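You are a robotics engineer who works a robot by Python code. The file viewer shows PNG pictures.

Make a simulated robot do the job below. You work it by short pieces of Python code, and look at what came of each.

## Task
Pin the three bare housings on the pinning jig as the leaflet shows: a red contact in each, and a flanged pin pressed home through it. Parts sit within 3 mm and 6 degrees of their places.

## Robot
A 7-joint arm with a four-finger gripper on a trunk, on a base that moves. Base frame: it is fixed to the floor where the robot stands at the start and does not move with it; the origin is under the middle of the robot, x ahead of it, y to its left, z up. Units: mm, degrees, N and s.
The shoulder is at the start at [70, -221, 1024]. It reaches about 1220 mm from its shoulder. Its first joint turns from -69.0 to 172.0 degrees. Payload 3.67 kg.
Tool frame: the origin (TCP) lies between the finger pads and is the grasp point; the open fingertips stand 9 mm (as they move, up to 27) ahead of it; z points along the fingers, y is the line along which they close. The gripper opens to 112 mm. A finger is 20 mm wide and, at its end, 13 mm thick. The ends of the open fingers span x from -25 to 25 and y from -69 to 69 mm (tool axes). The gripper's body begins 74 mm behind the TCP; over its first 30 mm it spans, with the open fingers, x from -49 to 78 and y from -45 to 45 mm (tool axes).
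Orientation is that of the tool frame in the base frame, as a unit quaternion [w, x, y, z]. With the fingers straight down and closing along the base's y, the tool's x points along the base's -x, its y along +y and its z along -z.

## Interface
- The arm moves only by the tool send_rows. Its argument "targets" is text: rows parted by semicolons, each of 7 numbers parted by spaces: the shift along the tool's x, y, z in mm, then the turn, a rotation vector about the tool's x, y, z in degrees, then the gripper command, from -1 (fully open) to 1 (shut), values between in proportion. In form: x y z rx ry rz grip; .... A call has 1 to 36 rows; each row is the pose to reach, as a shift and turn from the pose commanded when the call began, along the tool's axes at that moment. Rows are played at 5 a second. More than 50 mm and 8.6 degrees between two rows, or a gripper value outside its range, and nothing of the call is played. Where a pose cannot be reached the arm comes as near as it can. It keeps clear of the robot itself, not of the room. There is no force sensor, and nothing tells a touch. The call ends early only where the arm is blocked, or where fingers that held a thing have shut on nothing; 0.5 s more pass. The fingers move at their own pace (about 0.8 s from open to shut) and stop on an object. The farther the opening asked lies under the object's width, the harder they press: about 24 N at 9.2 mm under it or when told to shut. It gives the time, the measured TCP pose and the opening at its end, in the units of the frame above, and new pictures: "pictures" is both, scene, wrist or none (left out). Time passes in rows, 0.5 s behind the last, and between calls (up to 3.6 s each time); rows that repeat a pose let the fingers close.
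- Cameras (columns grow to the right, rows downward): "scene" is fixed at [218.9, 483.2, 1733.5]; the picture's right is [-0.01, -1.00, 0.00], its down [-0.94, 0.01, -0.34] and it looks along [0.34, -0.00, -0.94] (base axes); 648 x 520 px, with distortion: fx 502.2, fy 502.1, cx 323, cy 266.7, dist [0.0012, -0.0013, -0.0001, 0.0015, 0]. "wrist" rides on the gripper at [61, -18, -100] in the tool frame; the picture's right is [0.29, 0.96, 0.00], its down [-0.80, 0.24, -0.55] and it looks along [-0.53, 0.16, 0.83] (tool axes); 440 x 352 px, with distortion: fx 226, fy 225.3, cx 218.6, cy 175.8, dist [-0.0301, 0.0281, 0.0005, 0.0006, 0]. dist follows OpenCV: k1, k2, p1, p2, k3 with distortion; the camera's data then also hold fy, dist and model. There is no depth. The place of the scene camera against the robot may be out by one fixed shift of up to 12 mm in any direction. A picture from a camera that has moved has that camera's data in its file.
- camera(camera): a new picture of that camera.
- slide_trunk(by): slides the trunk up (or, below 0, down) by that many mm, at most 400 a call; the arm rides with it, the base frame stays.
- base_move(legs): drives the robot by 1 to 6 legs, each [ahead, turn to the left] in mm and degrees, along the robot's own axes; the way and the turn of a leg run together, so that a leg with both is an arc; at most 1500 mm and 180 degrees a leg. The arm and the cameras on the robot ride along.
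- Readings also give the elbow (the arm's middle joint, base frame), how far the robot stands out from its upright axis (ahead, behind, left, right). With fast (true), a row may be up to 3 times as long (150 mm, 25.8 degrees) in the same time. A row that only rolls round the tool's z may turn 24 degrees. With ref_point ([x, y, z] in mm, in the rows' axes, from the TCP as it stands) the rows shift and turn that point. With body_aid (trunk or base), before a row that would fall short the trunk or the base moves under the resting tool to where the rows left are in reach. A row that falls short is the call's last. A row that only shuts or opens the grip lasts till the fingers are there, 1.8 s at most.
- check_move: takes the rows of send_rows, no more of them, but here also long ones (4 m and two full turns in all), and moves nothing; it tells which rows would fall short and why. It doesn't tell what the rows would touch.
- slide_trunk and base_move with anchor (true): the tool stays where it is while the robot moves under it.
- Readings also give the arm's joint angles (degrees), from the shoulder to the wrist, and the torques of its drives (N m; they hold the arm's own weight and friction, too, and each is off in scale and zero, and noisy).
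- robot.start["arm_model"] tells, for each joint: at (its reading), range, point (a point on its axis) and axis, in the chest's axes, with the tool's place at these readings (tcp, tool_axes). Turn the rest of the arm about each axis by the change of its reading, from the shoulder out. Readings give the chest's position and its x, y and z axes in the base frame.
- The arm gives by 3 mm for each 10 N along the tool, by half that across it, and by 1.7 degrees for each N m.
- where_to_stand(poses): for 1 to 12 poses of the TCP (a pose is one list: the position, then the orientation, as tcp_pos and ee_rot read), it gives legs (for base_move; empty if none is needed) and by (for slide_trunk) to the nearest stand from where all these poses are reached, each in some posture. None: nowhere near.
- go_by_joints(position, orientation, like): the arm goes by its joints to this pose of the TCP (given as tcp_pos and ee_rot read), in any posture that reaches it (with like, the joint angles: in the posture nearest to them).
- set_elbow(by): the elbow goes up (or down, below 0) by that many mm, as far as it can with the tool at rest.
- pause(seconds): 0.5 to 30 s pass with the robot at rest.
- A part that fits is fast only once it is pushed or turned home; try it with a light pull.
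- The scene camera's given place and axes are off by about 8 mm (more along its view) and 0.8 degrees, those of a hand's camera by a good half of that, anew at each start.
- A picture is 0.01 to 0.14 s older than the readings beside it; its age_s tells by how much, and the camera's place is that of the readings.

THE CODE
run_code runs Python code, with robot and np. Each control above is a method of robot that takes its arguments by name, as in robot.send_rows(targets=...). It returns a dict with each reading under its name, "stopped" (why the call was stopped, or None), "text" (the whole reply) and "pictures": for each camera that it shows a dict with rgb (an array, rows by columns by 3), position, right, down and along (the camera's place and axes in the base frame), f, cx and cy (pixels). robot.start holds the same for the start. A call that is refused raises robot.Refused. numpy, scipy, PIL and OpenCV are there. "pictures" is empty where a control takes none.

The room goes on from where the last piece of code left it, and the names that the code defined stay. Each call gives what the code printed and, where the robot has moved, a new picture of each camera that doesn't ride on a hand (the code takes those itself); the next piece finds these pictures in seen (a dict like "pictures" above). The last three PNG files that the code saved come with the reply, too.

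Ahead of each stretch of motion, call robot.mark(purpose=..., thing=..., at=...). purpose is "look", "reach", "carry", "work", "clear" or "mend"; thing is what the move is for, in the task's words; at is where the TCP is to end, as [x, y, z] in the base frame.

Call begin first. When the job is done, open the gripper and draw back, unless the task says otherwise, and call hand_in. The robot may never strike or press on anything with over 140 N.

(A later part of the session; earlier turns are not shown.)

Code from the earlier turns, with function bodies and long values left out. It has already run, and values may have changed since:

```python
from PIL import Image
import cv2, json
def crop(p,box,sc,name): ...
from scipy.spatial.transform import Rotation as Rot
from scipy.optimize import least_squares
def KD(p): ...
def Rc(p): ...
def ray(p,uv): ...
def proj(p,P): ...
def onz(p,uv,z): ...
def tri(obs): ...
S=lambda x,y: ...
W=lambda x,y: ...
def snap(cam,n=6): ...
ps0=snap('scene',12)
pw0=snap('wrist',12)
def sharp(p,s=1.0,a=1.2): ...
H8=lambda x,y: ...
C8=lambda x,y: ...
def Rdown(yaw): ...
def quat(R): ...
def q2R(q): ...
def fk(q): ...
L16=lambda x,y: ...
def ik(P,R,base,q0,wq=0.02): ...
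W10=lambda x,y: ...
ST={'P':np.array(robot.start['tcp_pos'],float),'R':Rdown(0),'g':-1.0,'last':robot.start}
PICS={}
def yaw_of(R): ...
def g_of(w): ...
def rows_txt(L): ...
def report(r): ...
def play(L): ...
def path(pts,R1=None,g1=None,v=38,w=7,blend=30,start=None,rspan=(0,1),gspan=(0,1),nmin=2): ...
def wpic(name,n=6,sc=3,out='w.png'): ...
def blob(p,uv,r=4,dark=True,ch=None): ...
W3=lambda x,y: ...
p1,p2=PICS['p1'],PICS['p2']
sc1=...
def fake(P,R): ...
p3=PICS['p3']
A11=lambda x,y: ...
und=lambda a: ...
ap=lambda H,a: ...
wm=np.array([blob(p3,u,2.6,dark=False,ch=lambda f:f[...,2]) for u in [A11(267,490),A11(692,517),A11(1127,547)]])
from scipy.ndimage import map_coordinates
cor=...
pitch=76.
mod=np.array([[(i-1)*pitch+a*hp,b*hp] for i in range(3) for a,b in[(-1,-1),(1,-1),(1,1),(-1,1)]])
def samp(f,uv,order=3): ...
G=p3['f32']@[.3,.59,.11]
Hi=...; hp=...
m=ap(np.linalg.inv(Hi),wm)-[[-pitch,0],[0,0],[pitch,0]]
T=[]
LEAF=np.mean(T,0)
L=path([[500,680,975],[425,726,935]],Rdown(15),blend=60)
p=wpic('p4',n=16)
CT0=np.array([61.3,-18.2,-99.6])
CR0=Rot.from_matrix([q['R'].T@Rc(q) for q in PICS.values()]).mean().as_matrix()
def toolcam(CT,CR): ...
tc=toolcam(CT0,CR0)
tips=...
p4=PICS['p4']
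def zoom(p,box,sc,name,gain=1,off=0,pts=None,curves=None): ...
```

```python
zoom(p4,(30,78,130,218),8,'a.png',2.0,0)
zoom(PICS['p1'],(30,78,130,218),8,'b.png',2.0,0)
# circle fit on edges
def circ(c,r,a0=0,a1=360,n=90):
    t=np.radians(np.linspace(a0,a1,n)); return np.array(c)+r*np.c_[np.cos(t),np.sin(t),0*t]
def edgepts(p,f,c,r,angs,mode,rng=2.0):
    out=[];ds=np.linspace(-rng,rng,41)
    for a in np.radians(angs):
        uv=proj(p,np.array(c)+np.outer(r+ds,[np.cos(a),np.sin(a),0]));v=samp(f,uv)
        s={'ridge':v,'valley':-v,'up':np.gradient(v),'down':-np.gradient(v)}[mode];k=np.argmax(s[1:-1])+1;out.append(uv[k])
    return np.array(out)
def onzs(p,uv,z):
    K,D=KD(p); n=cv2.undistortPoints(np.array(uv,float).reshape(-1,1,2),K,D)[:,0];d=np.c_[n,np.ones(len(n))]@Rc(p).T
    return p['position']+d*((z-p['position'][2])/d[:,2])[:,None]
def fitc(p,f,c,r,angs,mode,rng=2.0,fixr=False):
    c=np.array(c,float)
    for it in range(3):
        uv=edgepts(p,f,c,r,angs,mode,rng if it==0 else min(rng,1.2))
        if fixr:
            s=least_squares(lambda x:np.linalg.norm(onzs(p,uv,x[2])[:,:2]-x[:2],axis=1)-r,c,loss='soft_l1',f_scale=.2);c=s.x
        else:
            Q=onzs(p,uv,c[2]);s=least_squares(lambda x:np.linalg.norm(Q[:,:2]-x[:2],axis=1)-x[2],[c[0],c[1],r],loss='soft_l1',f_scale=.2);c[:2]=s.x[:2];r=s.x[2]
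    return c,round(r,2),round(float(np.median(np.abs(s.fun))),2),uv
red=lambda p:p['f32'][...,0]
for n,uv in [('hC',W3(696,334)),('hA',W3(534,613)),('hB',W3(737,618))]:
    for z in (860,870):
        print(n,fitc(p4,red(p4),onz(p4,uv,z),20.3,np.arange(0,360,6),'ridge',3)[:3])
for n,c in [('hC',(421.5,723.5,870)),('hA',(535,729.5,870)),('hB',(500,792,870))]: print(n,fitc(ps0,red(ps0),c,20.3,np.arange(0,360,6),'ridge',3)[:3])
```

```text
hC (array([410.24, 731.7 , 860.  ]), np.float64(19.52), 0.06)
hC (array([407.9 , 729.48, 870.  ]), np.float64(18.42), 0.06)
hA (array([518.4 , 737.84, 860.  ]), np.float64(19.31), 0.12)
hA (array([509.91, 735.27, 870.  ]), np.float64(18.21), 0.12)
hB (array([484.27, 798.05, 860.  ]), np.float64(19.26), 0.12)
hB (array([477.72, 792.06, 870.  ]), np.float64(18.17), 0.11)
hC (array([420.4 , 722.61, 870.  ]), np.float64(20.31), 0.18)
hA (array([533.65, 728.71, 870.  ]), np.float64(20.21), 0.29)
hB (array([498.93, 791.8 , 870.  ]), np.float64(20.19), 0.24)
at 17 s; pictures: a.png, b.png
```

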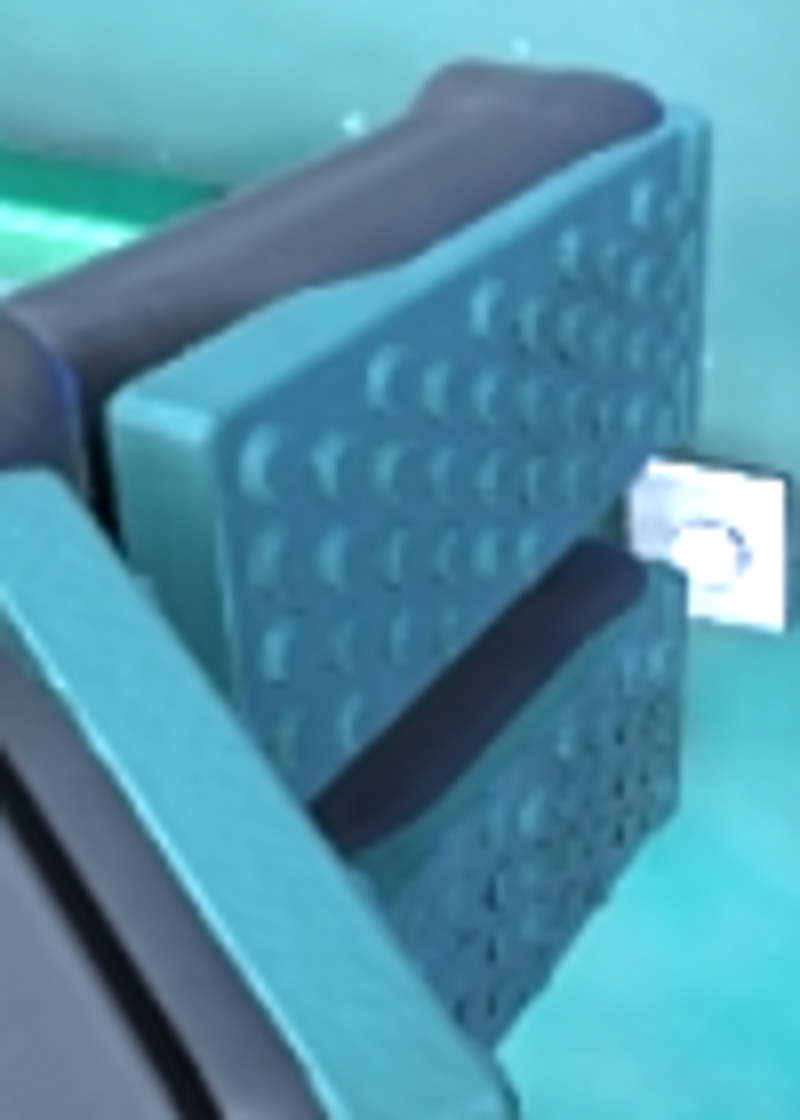

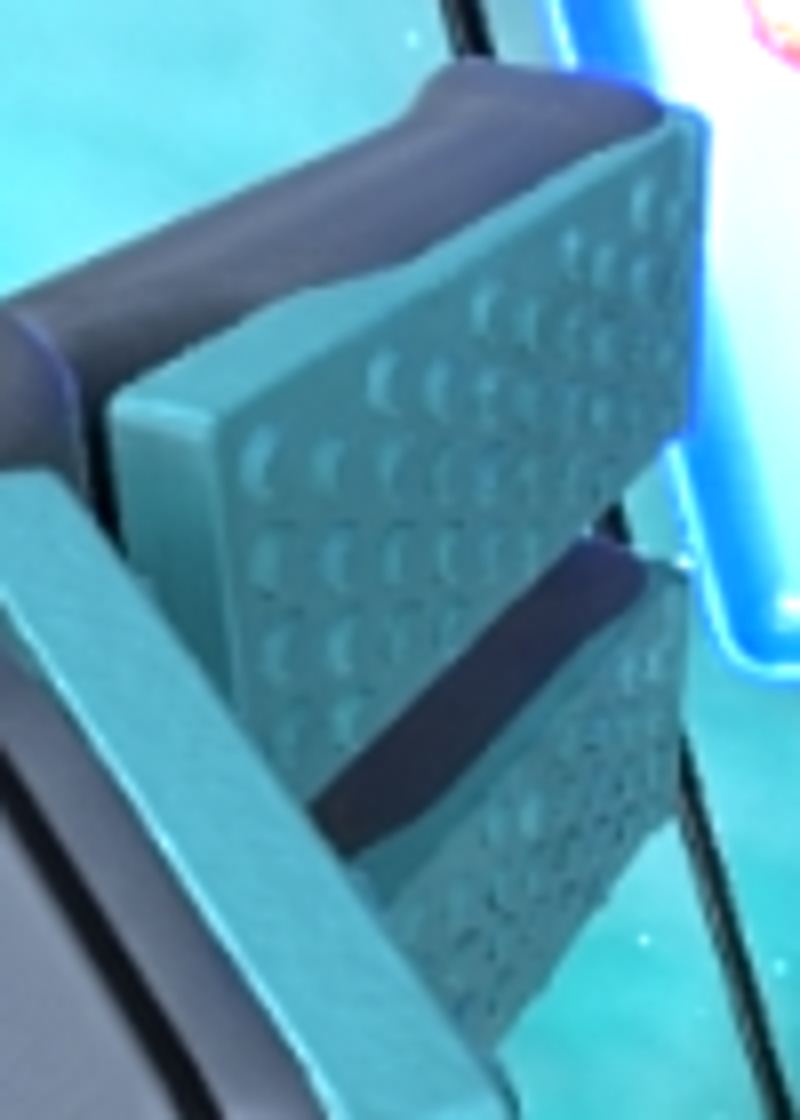

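```python
from scipy.sparse import lil_matrix
OBS={}  # (pic,landmark)->(uv,sigma)
ALL=lambda k:ps0 if k=='s' else PICS[k]
def add(pk,lm,uv,sig=.3): OBS[(pk,lm)]=(np.array(uv,float),sig)
for k,uv in {'s3f':S(762,321),'s3b':S(814,210),'s2f':S(628,368),'s2b':S(685,256),'s1f':S(493,417),'s1b':S(553,302),'c1':S(1128,405),'c2':S(1160,214),'c3':S(1031,121)}.items(): add('s',k,blob(ps0,uv,1.9),.35)
for k,uv in {'pin3':S(812,499),'pin2':S(742,525),'pin1':S(671,552)}.items(): add('s',k,blob(ps0,uv,4,False),.25)
for k,uv in {'bR':S(877,251),'bL':S(439,408)}.items(): add('s',k,blob(ps0,uv,3,False),.6)
W6=lambda x,y:(200+x/6-.5,50+y/6-.5)
for k,uv in {'s3f':W6(926,576),'s3b':W6(741,713),'s2f':W6(1161,562),'s1f':W6(1406,546),'s1b':W6(1183,689),'c1':W6(452,255),'c2':W6(236,562),'c3':W6(357,750)}.items(): add('p0',k,blob(pw0,uv,2.0),.35)
for k,uv in {'pin3':W6(1057,256),'pin2':W6(1197,245),'pin1':W6(1341,234)}.items(): add('p0',k,blob(pw0,uv,4.5,False,lambda f:f[...,0]),.3)
add('p0','bR',W6(652,622),.6)
for k,uv in sc1.items():
    a=blob(p1,uv,3);add('p1',k,a,.2);add('p2',k,blob(p2,proj(p2,onz(p1,a,838))[0]+[1.5,0],3),.2)
add('p1','bR',W3(779,335),.5);add('p4','bL',(30+710/8-.5,78+556/8-.5),.6)
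for n,uv,c in [('hC',W3(696,334),(421.5,723.5,870)),('hA',W3(534,613),(535,729.5,870)),('hB',W3(737,618),(500,792,870))]:
    add('p4',n,proj(p4,fitc(p4,red(p4),onz(p4,uv,850),20.3,np.arange(0,360,6),'ridge',3)[0])[0],.2);add('s',n,proj(ps0,fitc(ps0,red(ps0),c,20.3,np.arange(0,360,6),'ridge',3)[0])[0],.2)
for i,uv in enumerate([L16(373,563),L16(637,478),L16(898,395)]):
    add('s','lf%d'%i,uv,.4);add('p3','lf%d'%i,ap(Hi,[[(i-1)*76,0]])[0],.3)
add('p0','lf2',W10(297,428),.5)
Lz=lambda x,y:(30+x/8-.5,78+y/8-.5);Rz=lambda x,y:(280+x/7-.5,140+y/7-.5)
# fingertip edge ends: (sign x, outer?, sign y)
FT=[(1,1,-1,Lz(709,112)),(1,0,-1,Lz(695,432)),(-1,0,-1,Lz(688,570)),(-1,1,-1,Lz(677,812)),(1,1,1,Rz(404,104)),(1,0,1,Rz(268,308)),(-1,0,1,Rz(204,398)),(-1,1,1,Rz(95,560))]
FB=[(-1,Lz(217,420)),(1,Rz(792,524))]
SOL={'ext':np.zeros(6),'sc':np.zeros(6),'pose':{},'lm':{},'fing':np.array([25,5,57.,9,56,-28]),'zt':805.,'zj':830.}
def fproj(p,C,R,P):
    c=(np.atleast_2d(P)-C)@R;x,y=c[:,0]/c[:,2],c[:,1]/c[:,2];k1,k2,a,b,k3=p['dist'];r2=x*x+y*y;m=1+k1*r2+k2*r2*r2
    return np.c_[p['f']*(x*m+2*a*x*y+b*(r2+2*x*x))+p['cx'],p['fy']*(y*m+a*(r2+2*y*y)+2*b*x*y)+p['cy']]
rv=lambda v:Rot.from_rotvec(np.radians(v)).as_matrix()
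lg=lambda R:Rot.from_matrix(R).as_rotvec(degrees=True)
def nominal():
    global CT0,CR0
    CR0=Rot.from_matrix([q['R'].T@Rc(q) for q in PICS.values()]).mean().as_matrix()
    CT0=np.clip(np.mean([(Rc(q)@CR0.T).T@(q['position']-q['tcp']) for q in PICS.values()],0),[60.5,-18.5,-100.5],[61.5,-17.5,-99.5])
def prior(p):
    R2=Rc(p)@CR0.T;R=Rot.from_matrix([R2,p['R']]).mean().as_matrix();return (p['tcp']+p['position']-R2@CT0)/2,R
def tpose(k,d=None):
    P,R=prior(PICS[k]);d=SOL['pose'].get(k,np.zeros(6)) if d is None else d;return P+d[:3],rv(d[3:])@R
def cam(k):
    q=dict(ALL(k)) if k!='tool' else dict(PICS['p1']);e=SOL['ext']
    if k=='s': C,R=ps0['position']+SOL['sc'][:3],rv(SOL['sc'][3:])@Rc(ps0)
    else:
        P,Rt=(np.zeros(3),np.eye(3)) if k=='tool' else tpose(k);C,R=P+Rt@(CT0+e[:3]),Rt@rv(e[3:])@CR0
    q['position']=C;q['right'],q['down'],q['along']=R.T;return q
def BA(verbose=True):
    nominal()
    cnt={}
    for (pk,l) in OBS: cnt[l]=cnt.get(l,0)+1
    lms=[l for l in cnt if cnt[l]>1 or l[0]=='s'];keys=[k for k in OBS if k[1] in lms];pks=sorted({k[0] for k in keys}-{'s'})
    for l in lms:
        if l not in SOL['lm']:
            ob=[(cam(k[0]),OBS[k][0]) for k in keys if k[1]==l];SOL['lm'][l]=onz(*ob[0],SOL['zt']) if l[0]=='t' else tri(ob)[0]
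    x0=np.r_[SOL['ext'],SOL['sc'],SOL['fing'],SOL['zt'],SOL['zj'],np.concatenate([SOL['pose'].get(k,np.zeros(6)) for k in pks]),np.concatenate([SOL['lm'][l] for l in lms])]
    o1=20;o2=o1+6*len(pks);pri={k:prior(PICS[k]) for k in pks};li={l:i for i,l in enumerate(lms)};Rs=Rc(ps0)
    grp={pk:[k for k in keys if k[0]==pk] for pk in pks+['s']}
    gd={pk:([li[k[1]] for k in g],np.array([OBS[k][0] for k in g]),np.array([OBS[k][1] for k in g])[:,None]) for pk,g in grp.items()}
    ti=[li[l] for l in lms if l[0]=='t'];si=[li[l] for l in lms if l[0]=='s']
    same=[[li[l] for l in g if l in li] for g in (['hA','hB','hC'],['c1','c2','c3'],['pin1','pin2','pin3'],['bL','bR'],['lf0','lf1','lf2'],['H1','H2','H3'],['K1','K2','K3'],['oA','oB','oC'],['O1','O2','O3'])]
    def f(x):
        e=x[:6];Lm=x[o2:].reshape(-1,3);ct,cr=CT0+e[:3],rv(e[3:])@CR0;out=[]
        for i,pk in enumerate(pks+['s']):
            if pk=='s': C,R=ps0['position']+x[6:9],rv(x[9:12])@Rs
            else:
                d=x[o1+6*i:o1+6*i+6];Rt=rv(d[3:])@pri[pk][1];C,R=pri[pk][0]+d[:3]+Rt@ct,Rt@cr
            ii,uv,sg=gd[pk];r=((fproj(ALL(pk),C,R,Lm[ii])-uv)/sg).ravel();out.append(r/(1+(r/2.5)**2)**.25)
        xo,xi,yt,zt,yb,zb=x[12:18]
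        out.append((fproj(p1,ct,cr,[[a*(xo if b else xi),c*yt,zt] for a,b,c,_ in FT])-[q[3] for q in FT]).ravel()/.6)
        out.append((fproj(p1,ct,cr,[[xo,c*yb,zb] for c,_ in FB])-[q[1] for q in FB]).ravel()/.8)
        out+= [(x[12:18]-[24.8,5.2,56.7,9,56.5,-28])/[.4,.4,.7,.6,.8,10],e/[3,3,3,.4,.4,.4],x[6:12]/[10,10,12,.8,.8,.8],(x[o1:o2].reshape(-1,6)/[.5,.5,.5,.12,.12,.12]).ravel(),(Lm[ti,2]-x[18])/.1,(Lm[si,2]-x[19])/.1,[(x[18]-805)/50]]
        for g in same:
            if len(g)>1: out.append((Lm[g,2]-Lm[g,2].mean())/.15)
        return np.concatenate(out)
    r=least_squares(f,x0,method='lm',x_scale='jac');x=r.x
    sd=np.sqrt(np.diag(np.linalg.pinv(r.jac.T@r.jac)))
    SOL.update(ext=x[:6],sc=x[6:12],fing=x[12:18],zt=x[18],zj=x[19])
    for i,k in enumerate(pks): SOL['pose'][k]=x[o1+6*i:o1+6*i+6]
    for l in lms: SOL['lm'][l]=x[o2+3*li[l]:o2+3*li[l]+3]
    print('chi2',round(2*r.cost,1),'dof',len(r.fun)-len(x),'ext',x[:6],'+-',sd[:6],'\nsc',x[6:12],'fing',x[12:18],'zt,zj',x[18:20],sd[18:20])
    bad={k:(proj(cam(k[0]),SOL['lm'][k[1]])[0]-OBS[k][0]) for k in keys};SOL['res']=bad
    print('bad',{k:v.round(1).tolist() for k,v in bad.items() if np.linalg.norm(v)>3.5*OBS[k][1]})
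    if verbose:
        for k in pks[-6:]: print(k,SOL['pose'][k],'vs cmd',tpose(k)[0]-PICS[k]['cmdP'],lg(tpose(k)[1]@PICS[k]['cmdR'].T))
        for l in lms:
            if l[0] not in 'tl': print(l,SOL['lm'][l],sd[o2+3*li[l]:o2+3*li[l]+3])
BA()
```

```text
chi2 31.7 dof 89 ext [ 0.34 -2.24  3.5  -0.26 -0.31  0.13] +- [0.57 0.41 1.03 0.14 0.19 0.1 ] 
sc [-4.02  3.98 -0.8  -0.04  0.37  0.3 ] fing [ 25.04   5.07  56.28   8.89  57.04 -36.18] zt,zj [805.   827.17] [50.    1.51]
bad {('p0', 's1b'): [-0.1, -2.1]}
p0 [-0.02  0.02  0.19  0.03 -0.03  0.06] vs cmd [ 0.17 -0.24 -0.25] [ 0.12 -0.02  0.02]
p1 [ 0.03 -0.07  0.47  0.07  0.01 -0.07] vs cmd [-0.34 -0.33 -0.32] [ 0.05  0.26 -0.04]
p2 [ 0.03  0.13 -0.6  -0.04 -0.02  0.  ] vs cmd [ 3.66 -5.38  0.08] [ 0.33  0.31 -0.54]
p3 [-0.01  0.01 -0.04  0.01  0.01 -0.  ] vs cmd [-2.08  1.64 -0.16] [ 0.04  0.22 -0.08]
p4 [-0.02 -0.09 -0.02 -0.    0.01 -0.01] vs cmd [-1.86  0.88  1.33] [0.24 0.42 0.17]
s3f [565.23 475.14 827.17] [0.87 0.55 1.51]
s3b [632.12 444.56 827.17] [0.99 0.55 1.51]
s2f [537.73 548.45 827.18] [0.88 0.68 1.51]
s2b [604.74 517.63 827.17] [0.94 0.65 1.51]
s1f [510.37 621.24 827.17] [0.97 0.86 1.51]
s1b [577.3  590.93 827.18] [0.94 0.79 1.51]
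c1 [515.16 276.98 824.9 ] [1.   0.76 1.67]
c2 [628.79 249.28 824.91] [1.   0.72 1.67]
c3 [688.66 318.03 824.9 ] [1.2  0.66 1.67]
pin3 [463.48 449.67 824.57] [0.9  0.75 1.69]
pin2 [449.62 487.2  824.58] [0.88 0.79 1.69]
pin1 [435.48 524.66 824.57] [0.87 0.83 1.69]
bR [617.46 408.95 802.85] [1.18 0.99 2.34]
bL [524.65 656.13 802.85] [1.57 0.91 2.34]
hC [414.61 733.51 844.96] [0.71 0.73 1.73]
hA [530.6  739.94 844.97] [1.07 0.79 1.72]
hB [494.5  804.68 844.95] [0.96 1.05 1.72]
at 17 s; pictures: none, as the robot has not moved
```

```python
del OBS[('p0','s1b')]
c4=cam('p4');LM=SOL['lm']
def axis_z(p,uv,xy):
    o,d=ray(p,uv);t=(np.array(xy[:2])-o[:2])@d[:2]/(d[:2]@d[:2]);return o+t*d
Z13=lambda x,y:(195+x/13-.5,68+y/13-.5);Z11=lambda x,y:(150+x/11-.5,160+y/11-.5)
def oncyl(p,uv,c,r,far=True):
    o,d=ray(p,uv);a=d[:2]@d[:2];m=o[:2]-c[:2];b=m@d[:2];t=(-b+(1 if far else -1)*np.sqrt(max(0,b*b-a*(m@m-r*r))))/a;P=o+t*d
    return round(np.degrees(np.arctan2(P[1]-c[1],P[0]-c[0])),1),round(P[2],1)
for n,uv in [('hC',Z13(473,521)),('hA',Z11(323,412)),('hB',Z11(1039,434))]:
    c=LM[n];print(n,'post top',axis_z(c4,uv,c))
    print(' outer',fitc(c4,red(c4),c,22,np.arange(-50,100,5),'down',1.5)[:3],'inner',fitc(c4,red(c4),c,20,np.arange(0,360,5),'up',1.5)[:3],'ridge',fitc(c4,red(c4),c,21,np.arange(0,360,5),'ridge',1.5)[:3])
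print('foot',[oncyl(c4,uv,LM[n],r,False) for r in(22,23,24) for n,uv in [('hC',Z13(455,73)),('hA',Z11(345,73)),('hB',Z11(1025,97))]])
print('floor',oncyl(c4,Z13(450,697),LM['hC'],20))
print('ribsC',[oncyl(c4,Z13(*a),LM['hC'],19) for a in [(297,632),(303,765),(568,772),(558,700),(750,565),(705,485)]])
print('ribsA',[oncyl(c4,Z11(*a),LM['hA'],19.5) for a in [(182,515),(208,400),(366,555),(378,460),(495,480)]])
print('ribsB',[oncyl(c4,Z11(*a),LM['hB'],19.5) for a in [(890,528),(1050,580),(1205,503),(1185,400)]])
def unwrap(p,c,r,zs=(0,-48),name=None):
    A=np.arange(-180,180,.5);Z=np.arange(zs[0],zs[1],-.25);a,z=np.meshgrid(np.radians(A),Z)
    P=np.c_[c[0]+r*np.cos(a).ravel(),c[1]+r*np.sin(a).ravel(),c[2]+z.ravel()];g=samp(p['f32'].mean(2),fproj(p,p['position'],Rc(p),P)).reshape(a.shape)
    h=np.clip(128+6*(g-cv2.GaussianBlur(g,(0,0),12,sigmaY=.5)),0,255).astype(np.uint8);h=cv2.resize(h,(1440,288));h=np.dstack([h]*3)
    for d in range(-180,180,10):
        cv2.line(h,((d+180)*4,0),((d+180)*4,8),(255,0,0));
        if d%30==0: cv2.putText(h,str(d),((d+180)*4,22),0,.45,(255,0,0))
    return h
Image.fromarray(np.vstack([unwrap(c4,LM[n],19.3) for n in('hC','hA','hB')])).save('a.png')
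NEST={i:(LM['s%df'%i]+LM['s%db'%i])/2 for i in(1,2,3)};print(NEST);d=NEST[3]-NEST[1];UANG=np.degrees(np.arctan2(d[1],d[0]));print(UANG)
```

```text
hC post top [414.53 733.6  832.68]
 outer (array([414.6 , 733.57, 844.96]), np.float64(21.76), 0.06) inner (array([414.75, 733.65, 844.96]), np.float64(20.2), 0.06) ridge (array([414.62, 733.55, 844.96]), np.float64(20.89), 0.06)
hA post top [530.68 739.67 832.54]
 outer (array([531.  , 740.02, 844.97]), np.float64(21.68), 0.09) inner (array([530.83, 740.02, 844.97]), np.float64(19.84), 0.12) ridge (array([530.63, 739.91, 844.97]), np.float64(20.75), 0.06)
hB post top [494.56 804.62 832.5 ]
 outer (array([494.71, 804.96, 844.95]), np.float64(21.78), 0.11) inner (array([494.56, 804.87, 844.95]), np.float64(19.83), 0.12) ridge (array([494.44, 804.68, 844.95]), np.float64(20.73), 0.12)
foot [(np.float64(-149.0), np.float64(792.4)), (np.float64(-148.1), np.float64(801.1)), (np.float64(-148.7), np.float64(801.2)), (np.float64(-148.1), np.float64(798.6)), (np.float64(-148.9), np.float64(802.7)), (np.float64(-148.2), np.float64(802.8)), (np.float64(-147.3), np.float64(804.8)), (np.float64(-149.6), np.float64(804.4)), (np.float64(-147.7), np.float64(804.4))]
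floor (np.float64(31.9), np.float64(812.3))
ribsC [(np.float64(-6.8), np.float64(812.0)), (np.float64(-5.7), np.float64(838.9)), (np.float64(54.5), np.float64(834.2)), (np.float64(55.7), np.float64(820.1)), (np.float64(115.2), np.float64(835.4)), (np.float64(111.3), np.float64(812.4))]
ribsA [(np.float64(-22.4), np.float64(835.4)), (np.float64(-24.6), np.float64(817.0)), (np.float64(39.2), np.float64(833.1)), (np.float64(37.5), np.float64(817.2)), (np.float64(91.7), np.float64(831.9))]
ribsB [(np.float64(-20.0), np.float64(833.5)), (np.float64(38.2), np.float64(833.9)), (np.float64(97.5), np.float64(834.4)), (np.float64(99.7), np.float64(818.0))]
{1: array([543.84, 606.08, 827.17]), 2: array([571.24, 533.04, 827.18]), 3: array([598.68, 459.85, 827.17])}
-69.44255705687533
at 17 s; pictures: a.png
```

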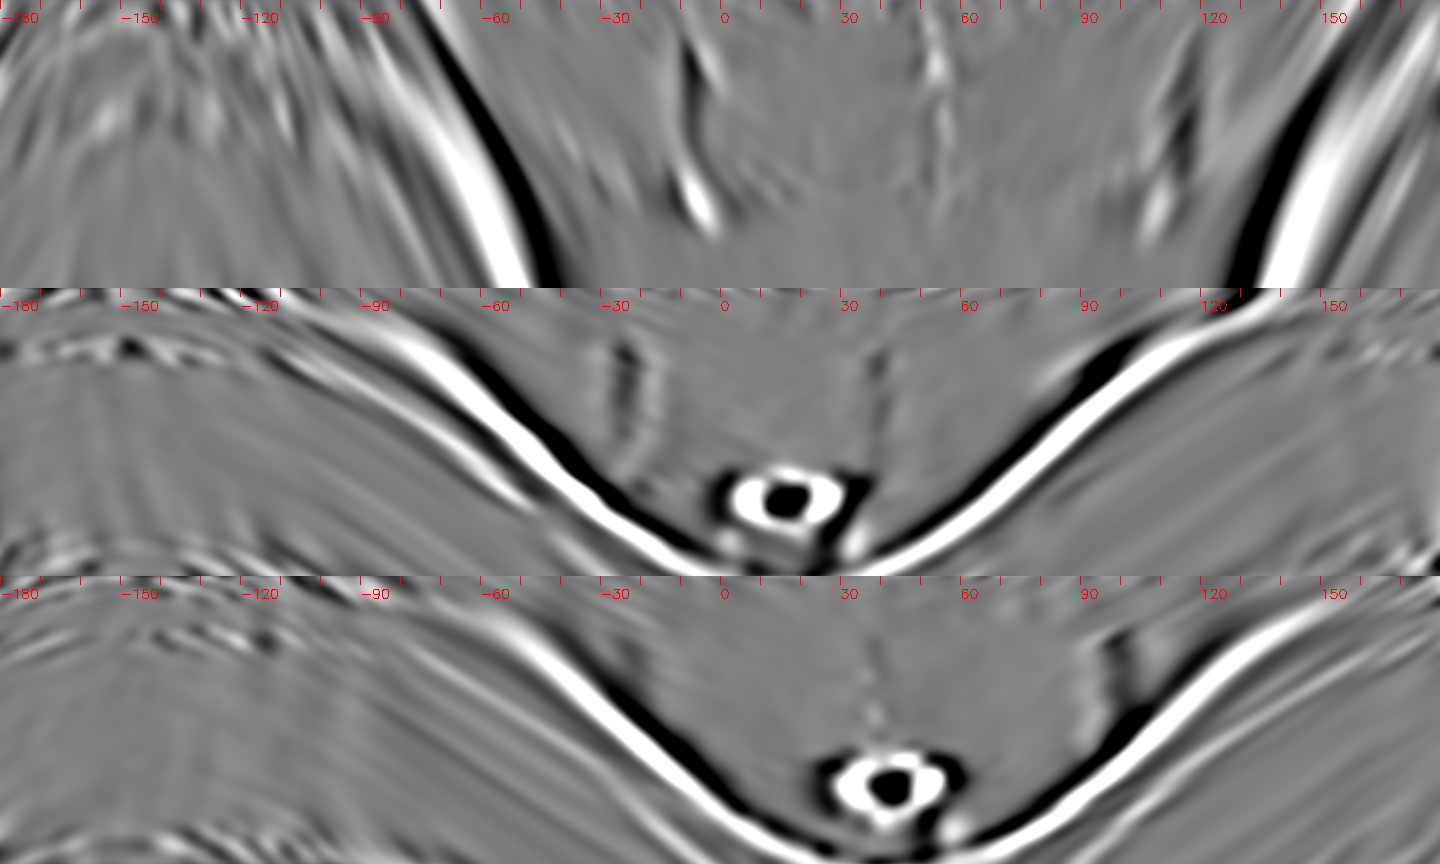

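```python
def sync(k,gp=.7,gr=.6):
    P,R=tpose(k);dP=P-ST['P'];dR=lg(R@ST['R'].T);ST['P']=ST['P']+gp*dP;ST['R']=rv(gr*dR)@ST['R'];print('sync',dP,dR)
sync('p4',.8,.8)
T=np.r_[LM['hC'][:2],841]
robot.mark(purpose='reach',thing='bare housing',at=T.tolist())
play(path([T+[0,0,45],T],Rdown(15),g_of(62),v=30,gspan=(0,.6)))
p=wpic('p5',n=10);c=cam('p5');print(tpose('p5')[0])
print(fitc(c,red(c),LM['hC'],20.85,np.arange(0,360,5),'ridge',2.5,True)[:3])
```

```text
sync [-1.86  0.88  1.33] [0.24 0.42 0.17]
t 18.4 tcp [415.7, 734.6, 840.5] cmd [414.6 733.5 841. ] yaw 15.2 rot err [ 0.04 -0.34  0.17] w 62.0 stopped None
   q [126.9, 2.0, 30.9, 80.8, -31.8, -55.3, 82.2] tau [41.14, 7.27, 5.77, -17.01, -0.12, 0.16, 0.38] chest [-0.8, -0.3, 1023.2]
[414.93 734.24 839.93]
(array([418.7 , 735.21, 844.34]), 20.85, 0.55)
at 18 s; pictures: scene, w.png
```

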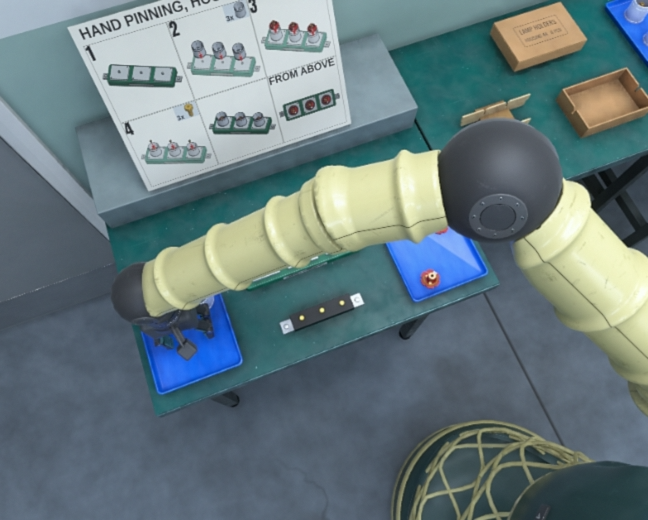

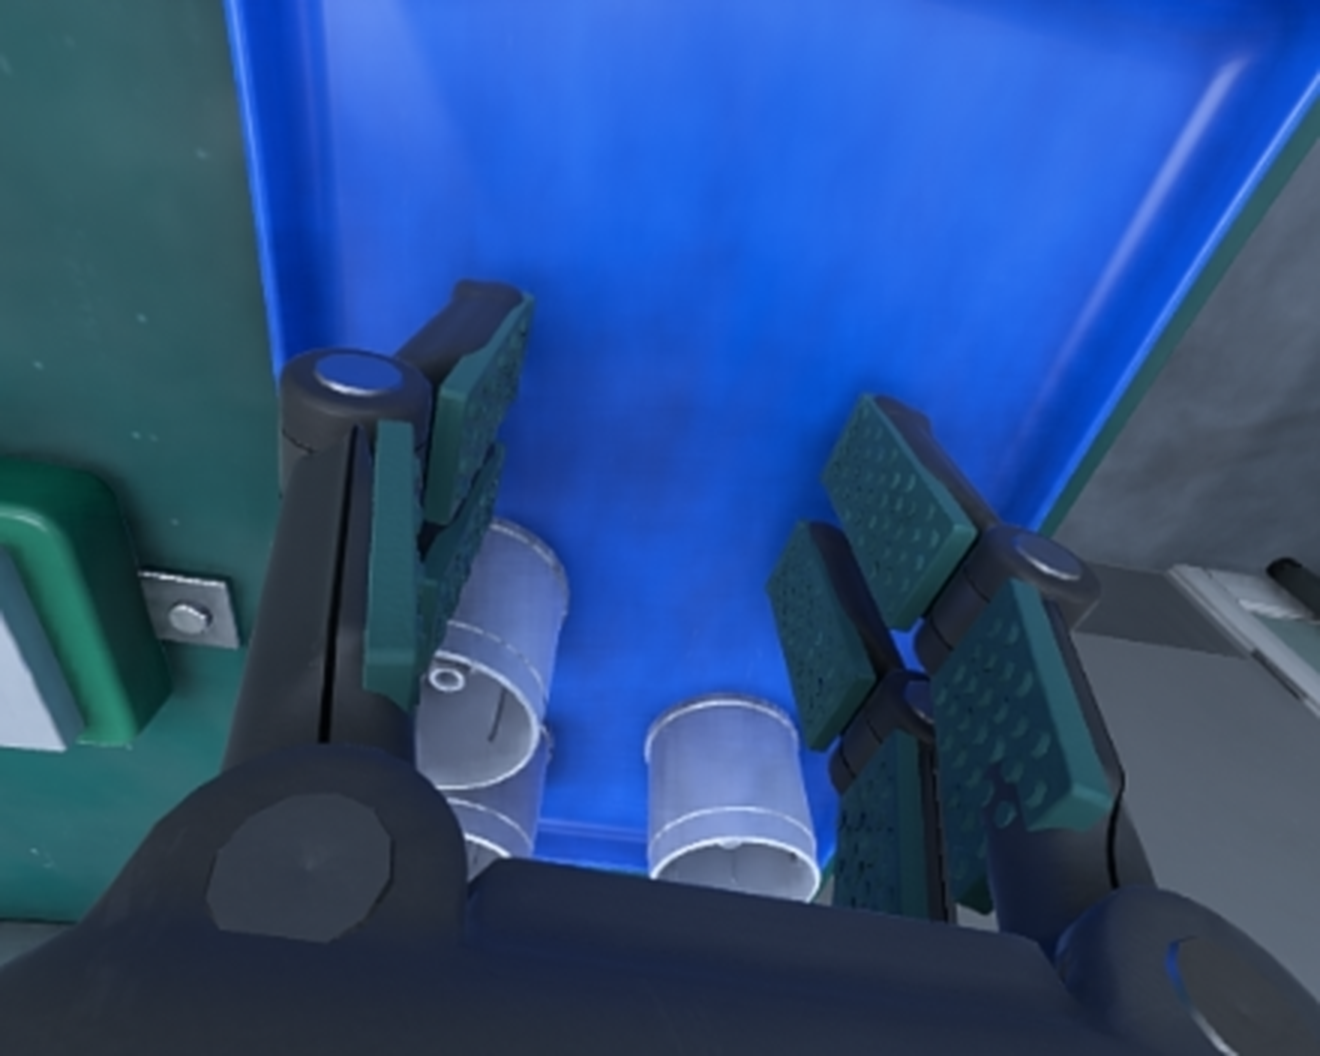

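```python
p5=PICS['p5'];c=cam('p5')
P=onz(c,blob(p5,W3(446,678),3),832.6);print('post',P)
cC=fitc(c,red(c),[P[0],P[1],845],20.85,np.arange(0,200,5),'ridge',2.5,False);print(cC[:3])
print('B',fitc(c,red(c),LM['hB'],20.85,np.arange(130,300,5),'ridge',2.5,False)[:3],LM['hB'])
zoom(p5,(120,160,290,310),7,'a.png',1.4,0,curves=[proj(c,circ(q,20.85)) for q in (cC[0],LM['hA'],LM['hB'])]+[proj(c,circ(q-[0,0,43],22.7)) for q in (cC[0],LM['hA'],LM['hB'])])
s=snap('scene',2);zoom(s,(90,220,270,400),5,'b.png')
print(oncyl(c,W3(492,740),cC[0],19.5),oncyl(c,W3(503,690),cC[0],19.5))
tc=cam('tool')
def tipfit(uvs):
    r=least_squares(lambda x:(proj(tc,[[a,s*x[0]+x[2],x[1]] for a,s,_ in uvs])-[u for *_,u in uvs]).ravel(),[30,20,0]);return r.x,np.abs(r.fun).max()
print(tipfit([(25,-1,W3(535,293)),(25,1,W3(865,392)),(5,1,W3(820,480)),(-5,1,W3(800,519)),(-25,1,W3(765,588))]))
print(proj(c,LM['bL']),W3(190,620))
```

```text
post [477.42 716.84 832.6 ]
(array([478.08, 717.41, 845.  ]), np.float64(21.03), 0.06)
B (array([496.15, 805.73, 844.95]), np.float64(21.02), 0.06) [494.5  804.68 844.95]
(np.float64(55.2), np.float64(834.4)) (np.float64(54.1), np.float64(819.0))
(array([31.65, 24.76,  0.1 ]), np.float64(0.6509991164457603))
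[[ 62.73 204.15]] (62.833333333333336, 206.16666666666666)
at 18 s; pictures: a.png, b.png
```

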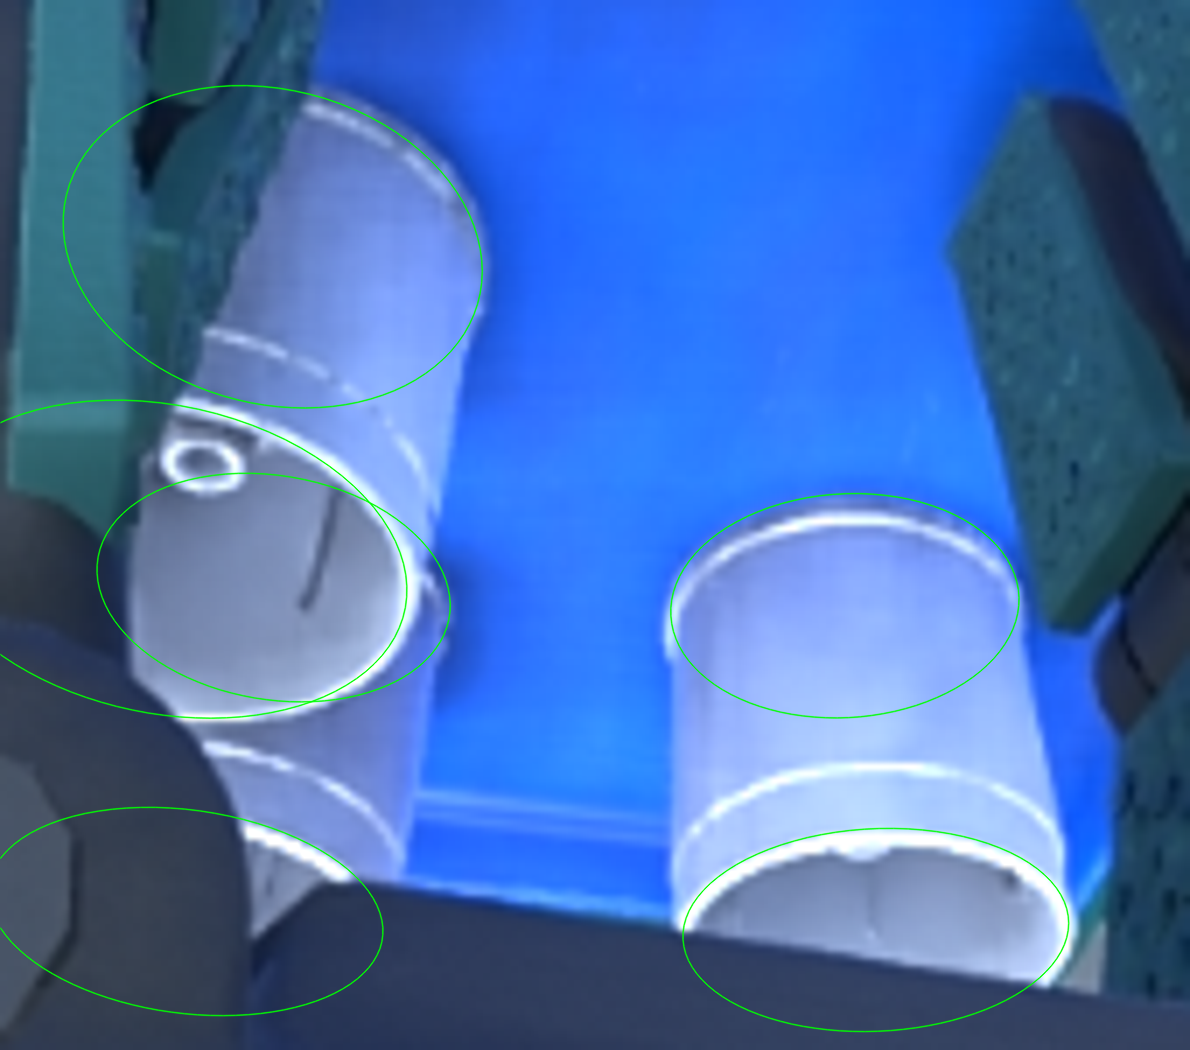

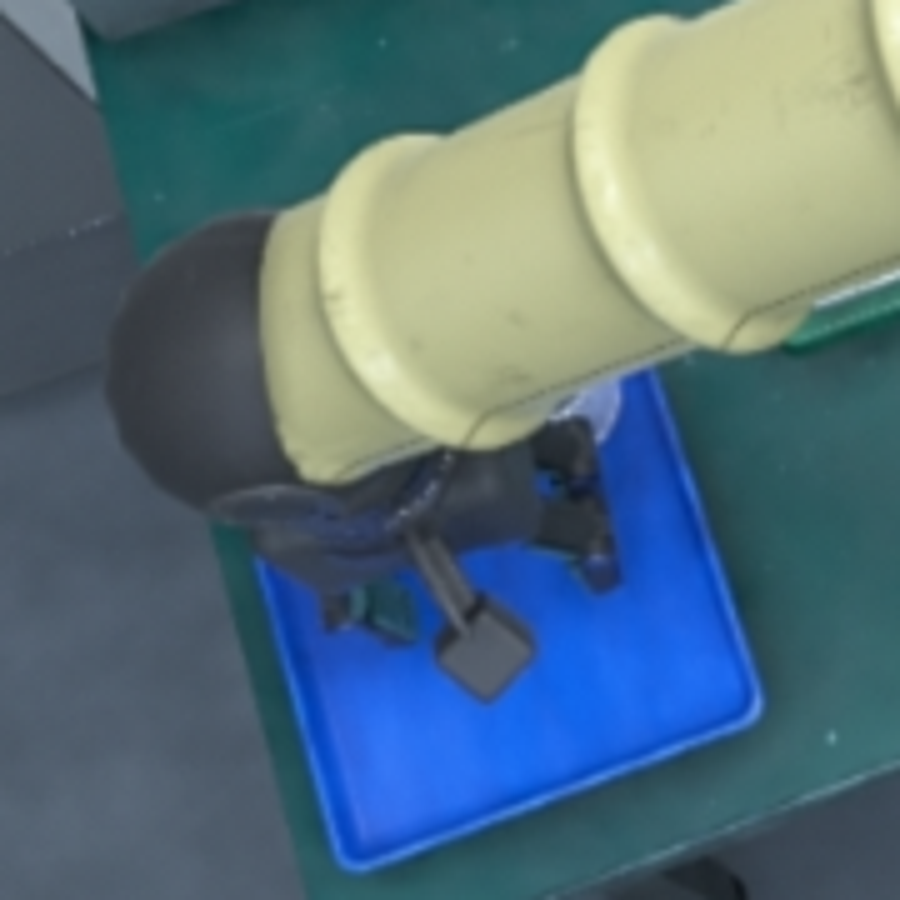

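```python
add('p5','bL',W3(190,618),.7);add('p5','hB',proj(c,fitc(c,red(c),LM['hB'],20.85,np.arange(130,300,5),'ridge',2.5,False)[0])[0],.4)
BA(False);LM=SOL['lm']
print(tri([(cam('s'),S(1123,34)),(cam('p1'),W3(366,484)),(cam('p0'),W6(145,825))]))
print(tri([(cam('s'),S(891,118)),(cam('p1'),W3(692,484)),(cam('p0'),W6(543,800))]))
print(tri([(cam('s'),S(327,301)),(cam('p4'),W3(446,628))]),tri([(cam('s'),S(60,394)),(cam('p4'),W3(795,670))]))
print([onz(cam('p4'),W3(*a),815) for a in [(450,200),(443,450)]])
c=cam('p5');hC=fitc(c,red(c),cC[0],20.85,np.arange(0,200,5),'ridge',2.5,False);print(hC[:3],onz(c,blob(p5,W3(446,678),3),LM['hC'][2]-12.4),LM['hC'],tpose('p5')[0])
```

```text
chi2 18.7 dof 91 ext [ 0.39 -2.23  3.52 -0.28 -0.38  0.13] +- [0.56 0.39 1.03 0.14 0.18 0.1 ] 
sc [-3.45  4.94 -0.62 -0.08  0.4   0.28] fing [ 25.05   5.07  56.29   8.89  57.06 -36.15] zt,zj [805.  827.2] [50.    1.48]
bad {}
(array([752.75, 256.28, 812.24]), [1.8, 2.0, 0.6])
(array([694.22, 399.12, 817.15]), [0.9, 0.8, 0.7])
(array([584.27, 719.45, 814.72]), [0.3, 0.3]) (array([531.22, 866.75, 809.14]), [1.6, 1.6])
[array([425.69, 656.43, 815.  ]), array([503.91, 685.83, 815.  ])]
(array([477.78, 717.28, 845.  ]), np.float64(21.01), 0.06) [476.21 716.57 833.42] [414.75 733.47 845.82] [414.79 734.16 839.79]
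at 18 s; pictures: none, as the robot has not moved
```

```python
sync('p5',.5,.5)
T=np.array([477.0,716.9,850])
robot.mark(purpose='mend',thing='bare housing',at=T.tolist())
play(path([ST['P']+[0,-4,46],T+[0,0,37],T],Rdown(17),g_of(66),v=24,blend=20))
p=wpic('p6',n=10);c=cam('p6');print(tpose('p6')[0])
print(fitc(c,red(c),[T[0],T[1],845.5],20.9,np.arange(0,360,5),'ridge',2.5,True)[:3])
```

```text
sync [ 0.17  0.65 -1.21] [-0.03 -0.24  0.14]
t 20.5 tcp [477.1, 717.2, 851.6] cmd [477.  716.9 850. ] yaw 16.9 rot err [ 0.11  0.02 -0.09] w 65.1 stopped None
   q [127.2, 6.8, 29.9, 80.7, -33.3, -56.6, 76.8] tau [40.85, 4.34, 6.5, -17.5, -0.03, 0.05, 0.4] chest [-0.9, -0.5, 1023.5]
[476.84 717.14 851.57]
(array([477.41, 717.99, 845.72]), 20.9, 0.06)
at 20 s; pictures: scene, w.png
```

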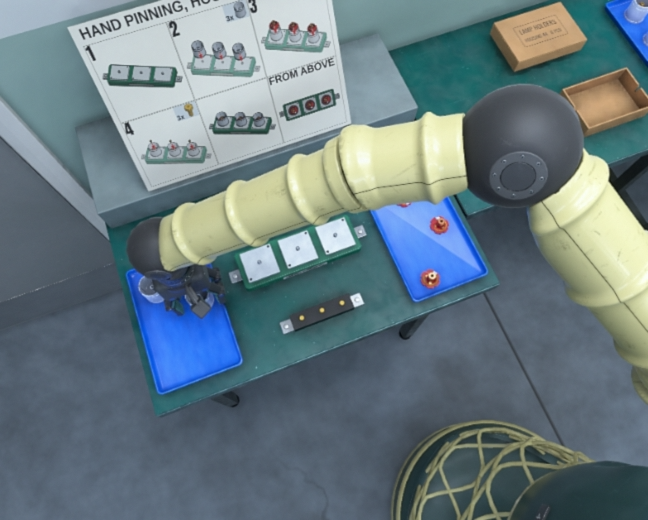

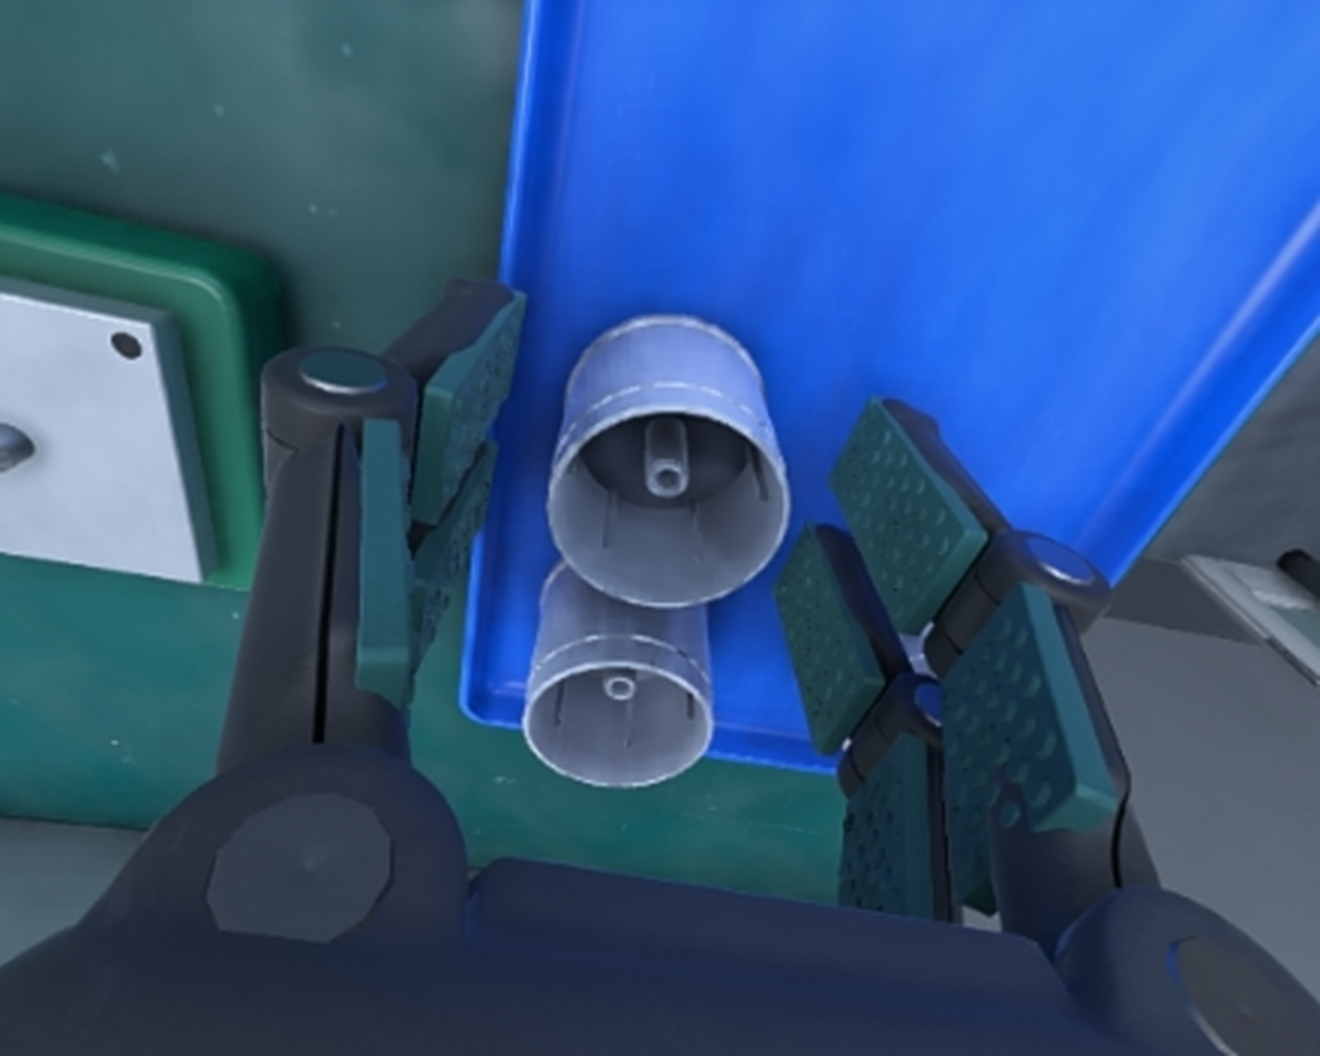

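```python
p6=PICS['p6']
def addscrews(k,names,sig=.25):
    c=cam(k)
    for n in names:
        P=SOL['lm'][n];uv=proj(c,P)[0]
        q=fitc(c,c['f32'].mean(2),onz(c,blob(c,uv,max(3,3.6*226/((P-c['position'])@c['along']))),P[2]),2.2,np.arange(0,360,15),'up',1.3)
        u=proj(c,q[0])[0];add(k,n,u,sig);print(' ',n,(u-uv).round(2),q[1],q[2])
def addrim(k,n,c0=None,angs=np.arange(0,360,5),sig=.2):
    c=cam(k);q=fitc(c,red(c),SOL['lm'][n] if c0 is None else c0,20.9,angs,'ridge',2.5);add(k,n,proj(c,q[0])[0],sig);print(' ',n,q[:3]);return q[0]
addscrews('p6',['s1f']);addrim('p6','hA')
Image.fromarray(np.vstack([unwrap(c,np.array([477.41,717.99,845.72]),19.3),unwrap(c,addrim('p6','hA'),19.3)])).save('a.png')
robot.mark(purpose='reach',thing='bare housing',at=ST['P'].tolist())
play([(ST['P'],ST['R'],g_of(34))])
p=wpic('p7',n=10,out=None)
T=np.r_[NEST[3][:2],903]
robot.mark(purpose='carry',thing='bare housing',at=[T[0],T[1],877])
play(path([ST['P']+[0,0,72],T+[0,0,20],T],Rdown(13.3),blend=22))
p=wpic('p8',n=10)
```

```text
s1f [0.95 0.52] 2.47 0.06
  hA (array([531.66, 740.74, 845.83]), np.float64(20.8), 0.06)
  hA (array([531.66, 740.74, 845.83]), np.float64(20.8), 0.06)
t 21.4 tcp [477.5, 717.4, 851.8] cmd [477.  716.9 850. ] yaw 16.9 rot err [ 0.1   0.13 -0.09] w 42.2 stopped None
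   q [127.2, 6.9, 29.9, 80.6, -33.3, -56.7, 76.7] tau [41.03, 4.06, 6.35, -17.98, 0.06, 0.16, 0.31] chest [-0.8, -0.4, 1023.5]
t 24.3 tcp [599.9, 458.9, 903.9] cmd [598.7 459.9 903. ] yaw 13.6 rot err [-0.25  0.2   0.25] w 42.2 stopped None
   q [148.5, 27.3, 15.7, 108.9, -41.3, -51.8, 74.7] tau [29.25, -12.61, 6.88, -15.18, 0.11, 0.14, 0.46] chest [-0.6, -0.7, 1023.2]
at 24 s; pictures: scene, a.png, w.png
```

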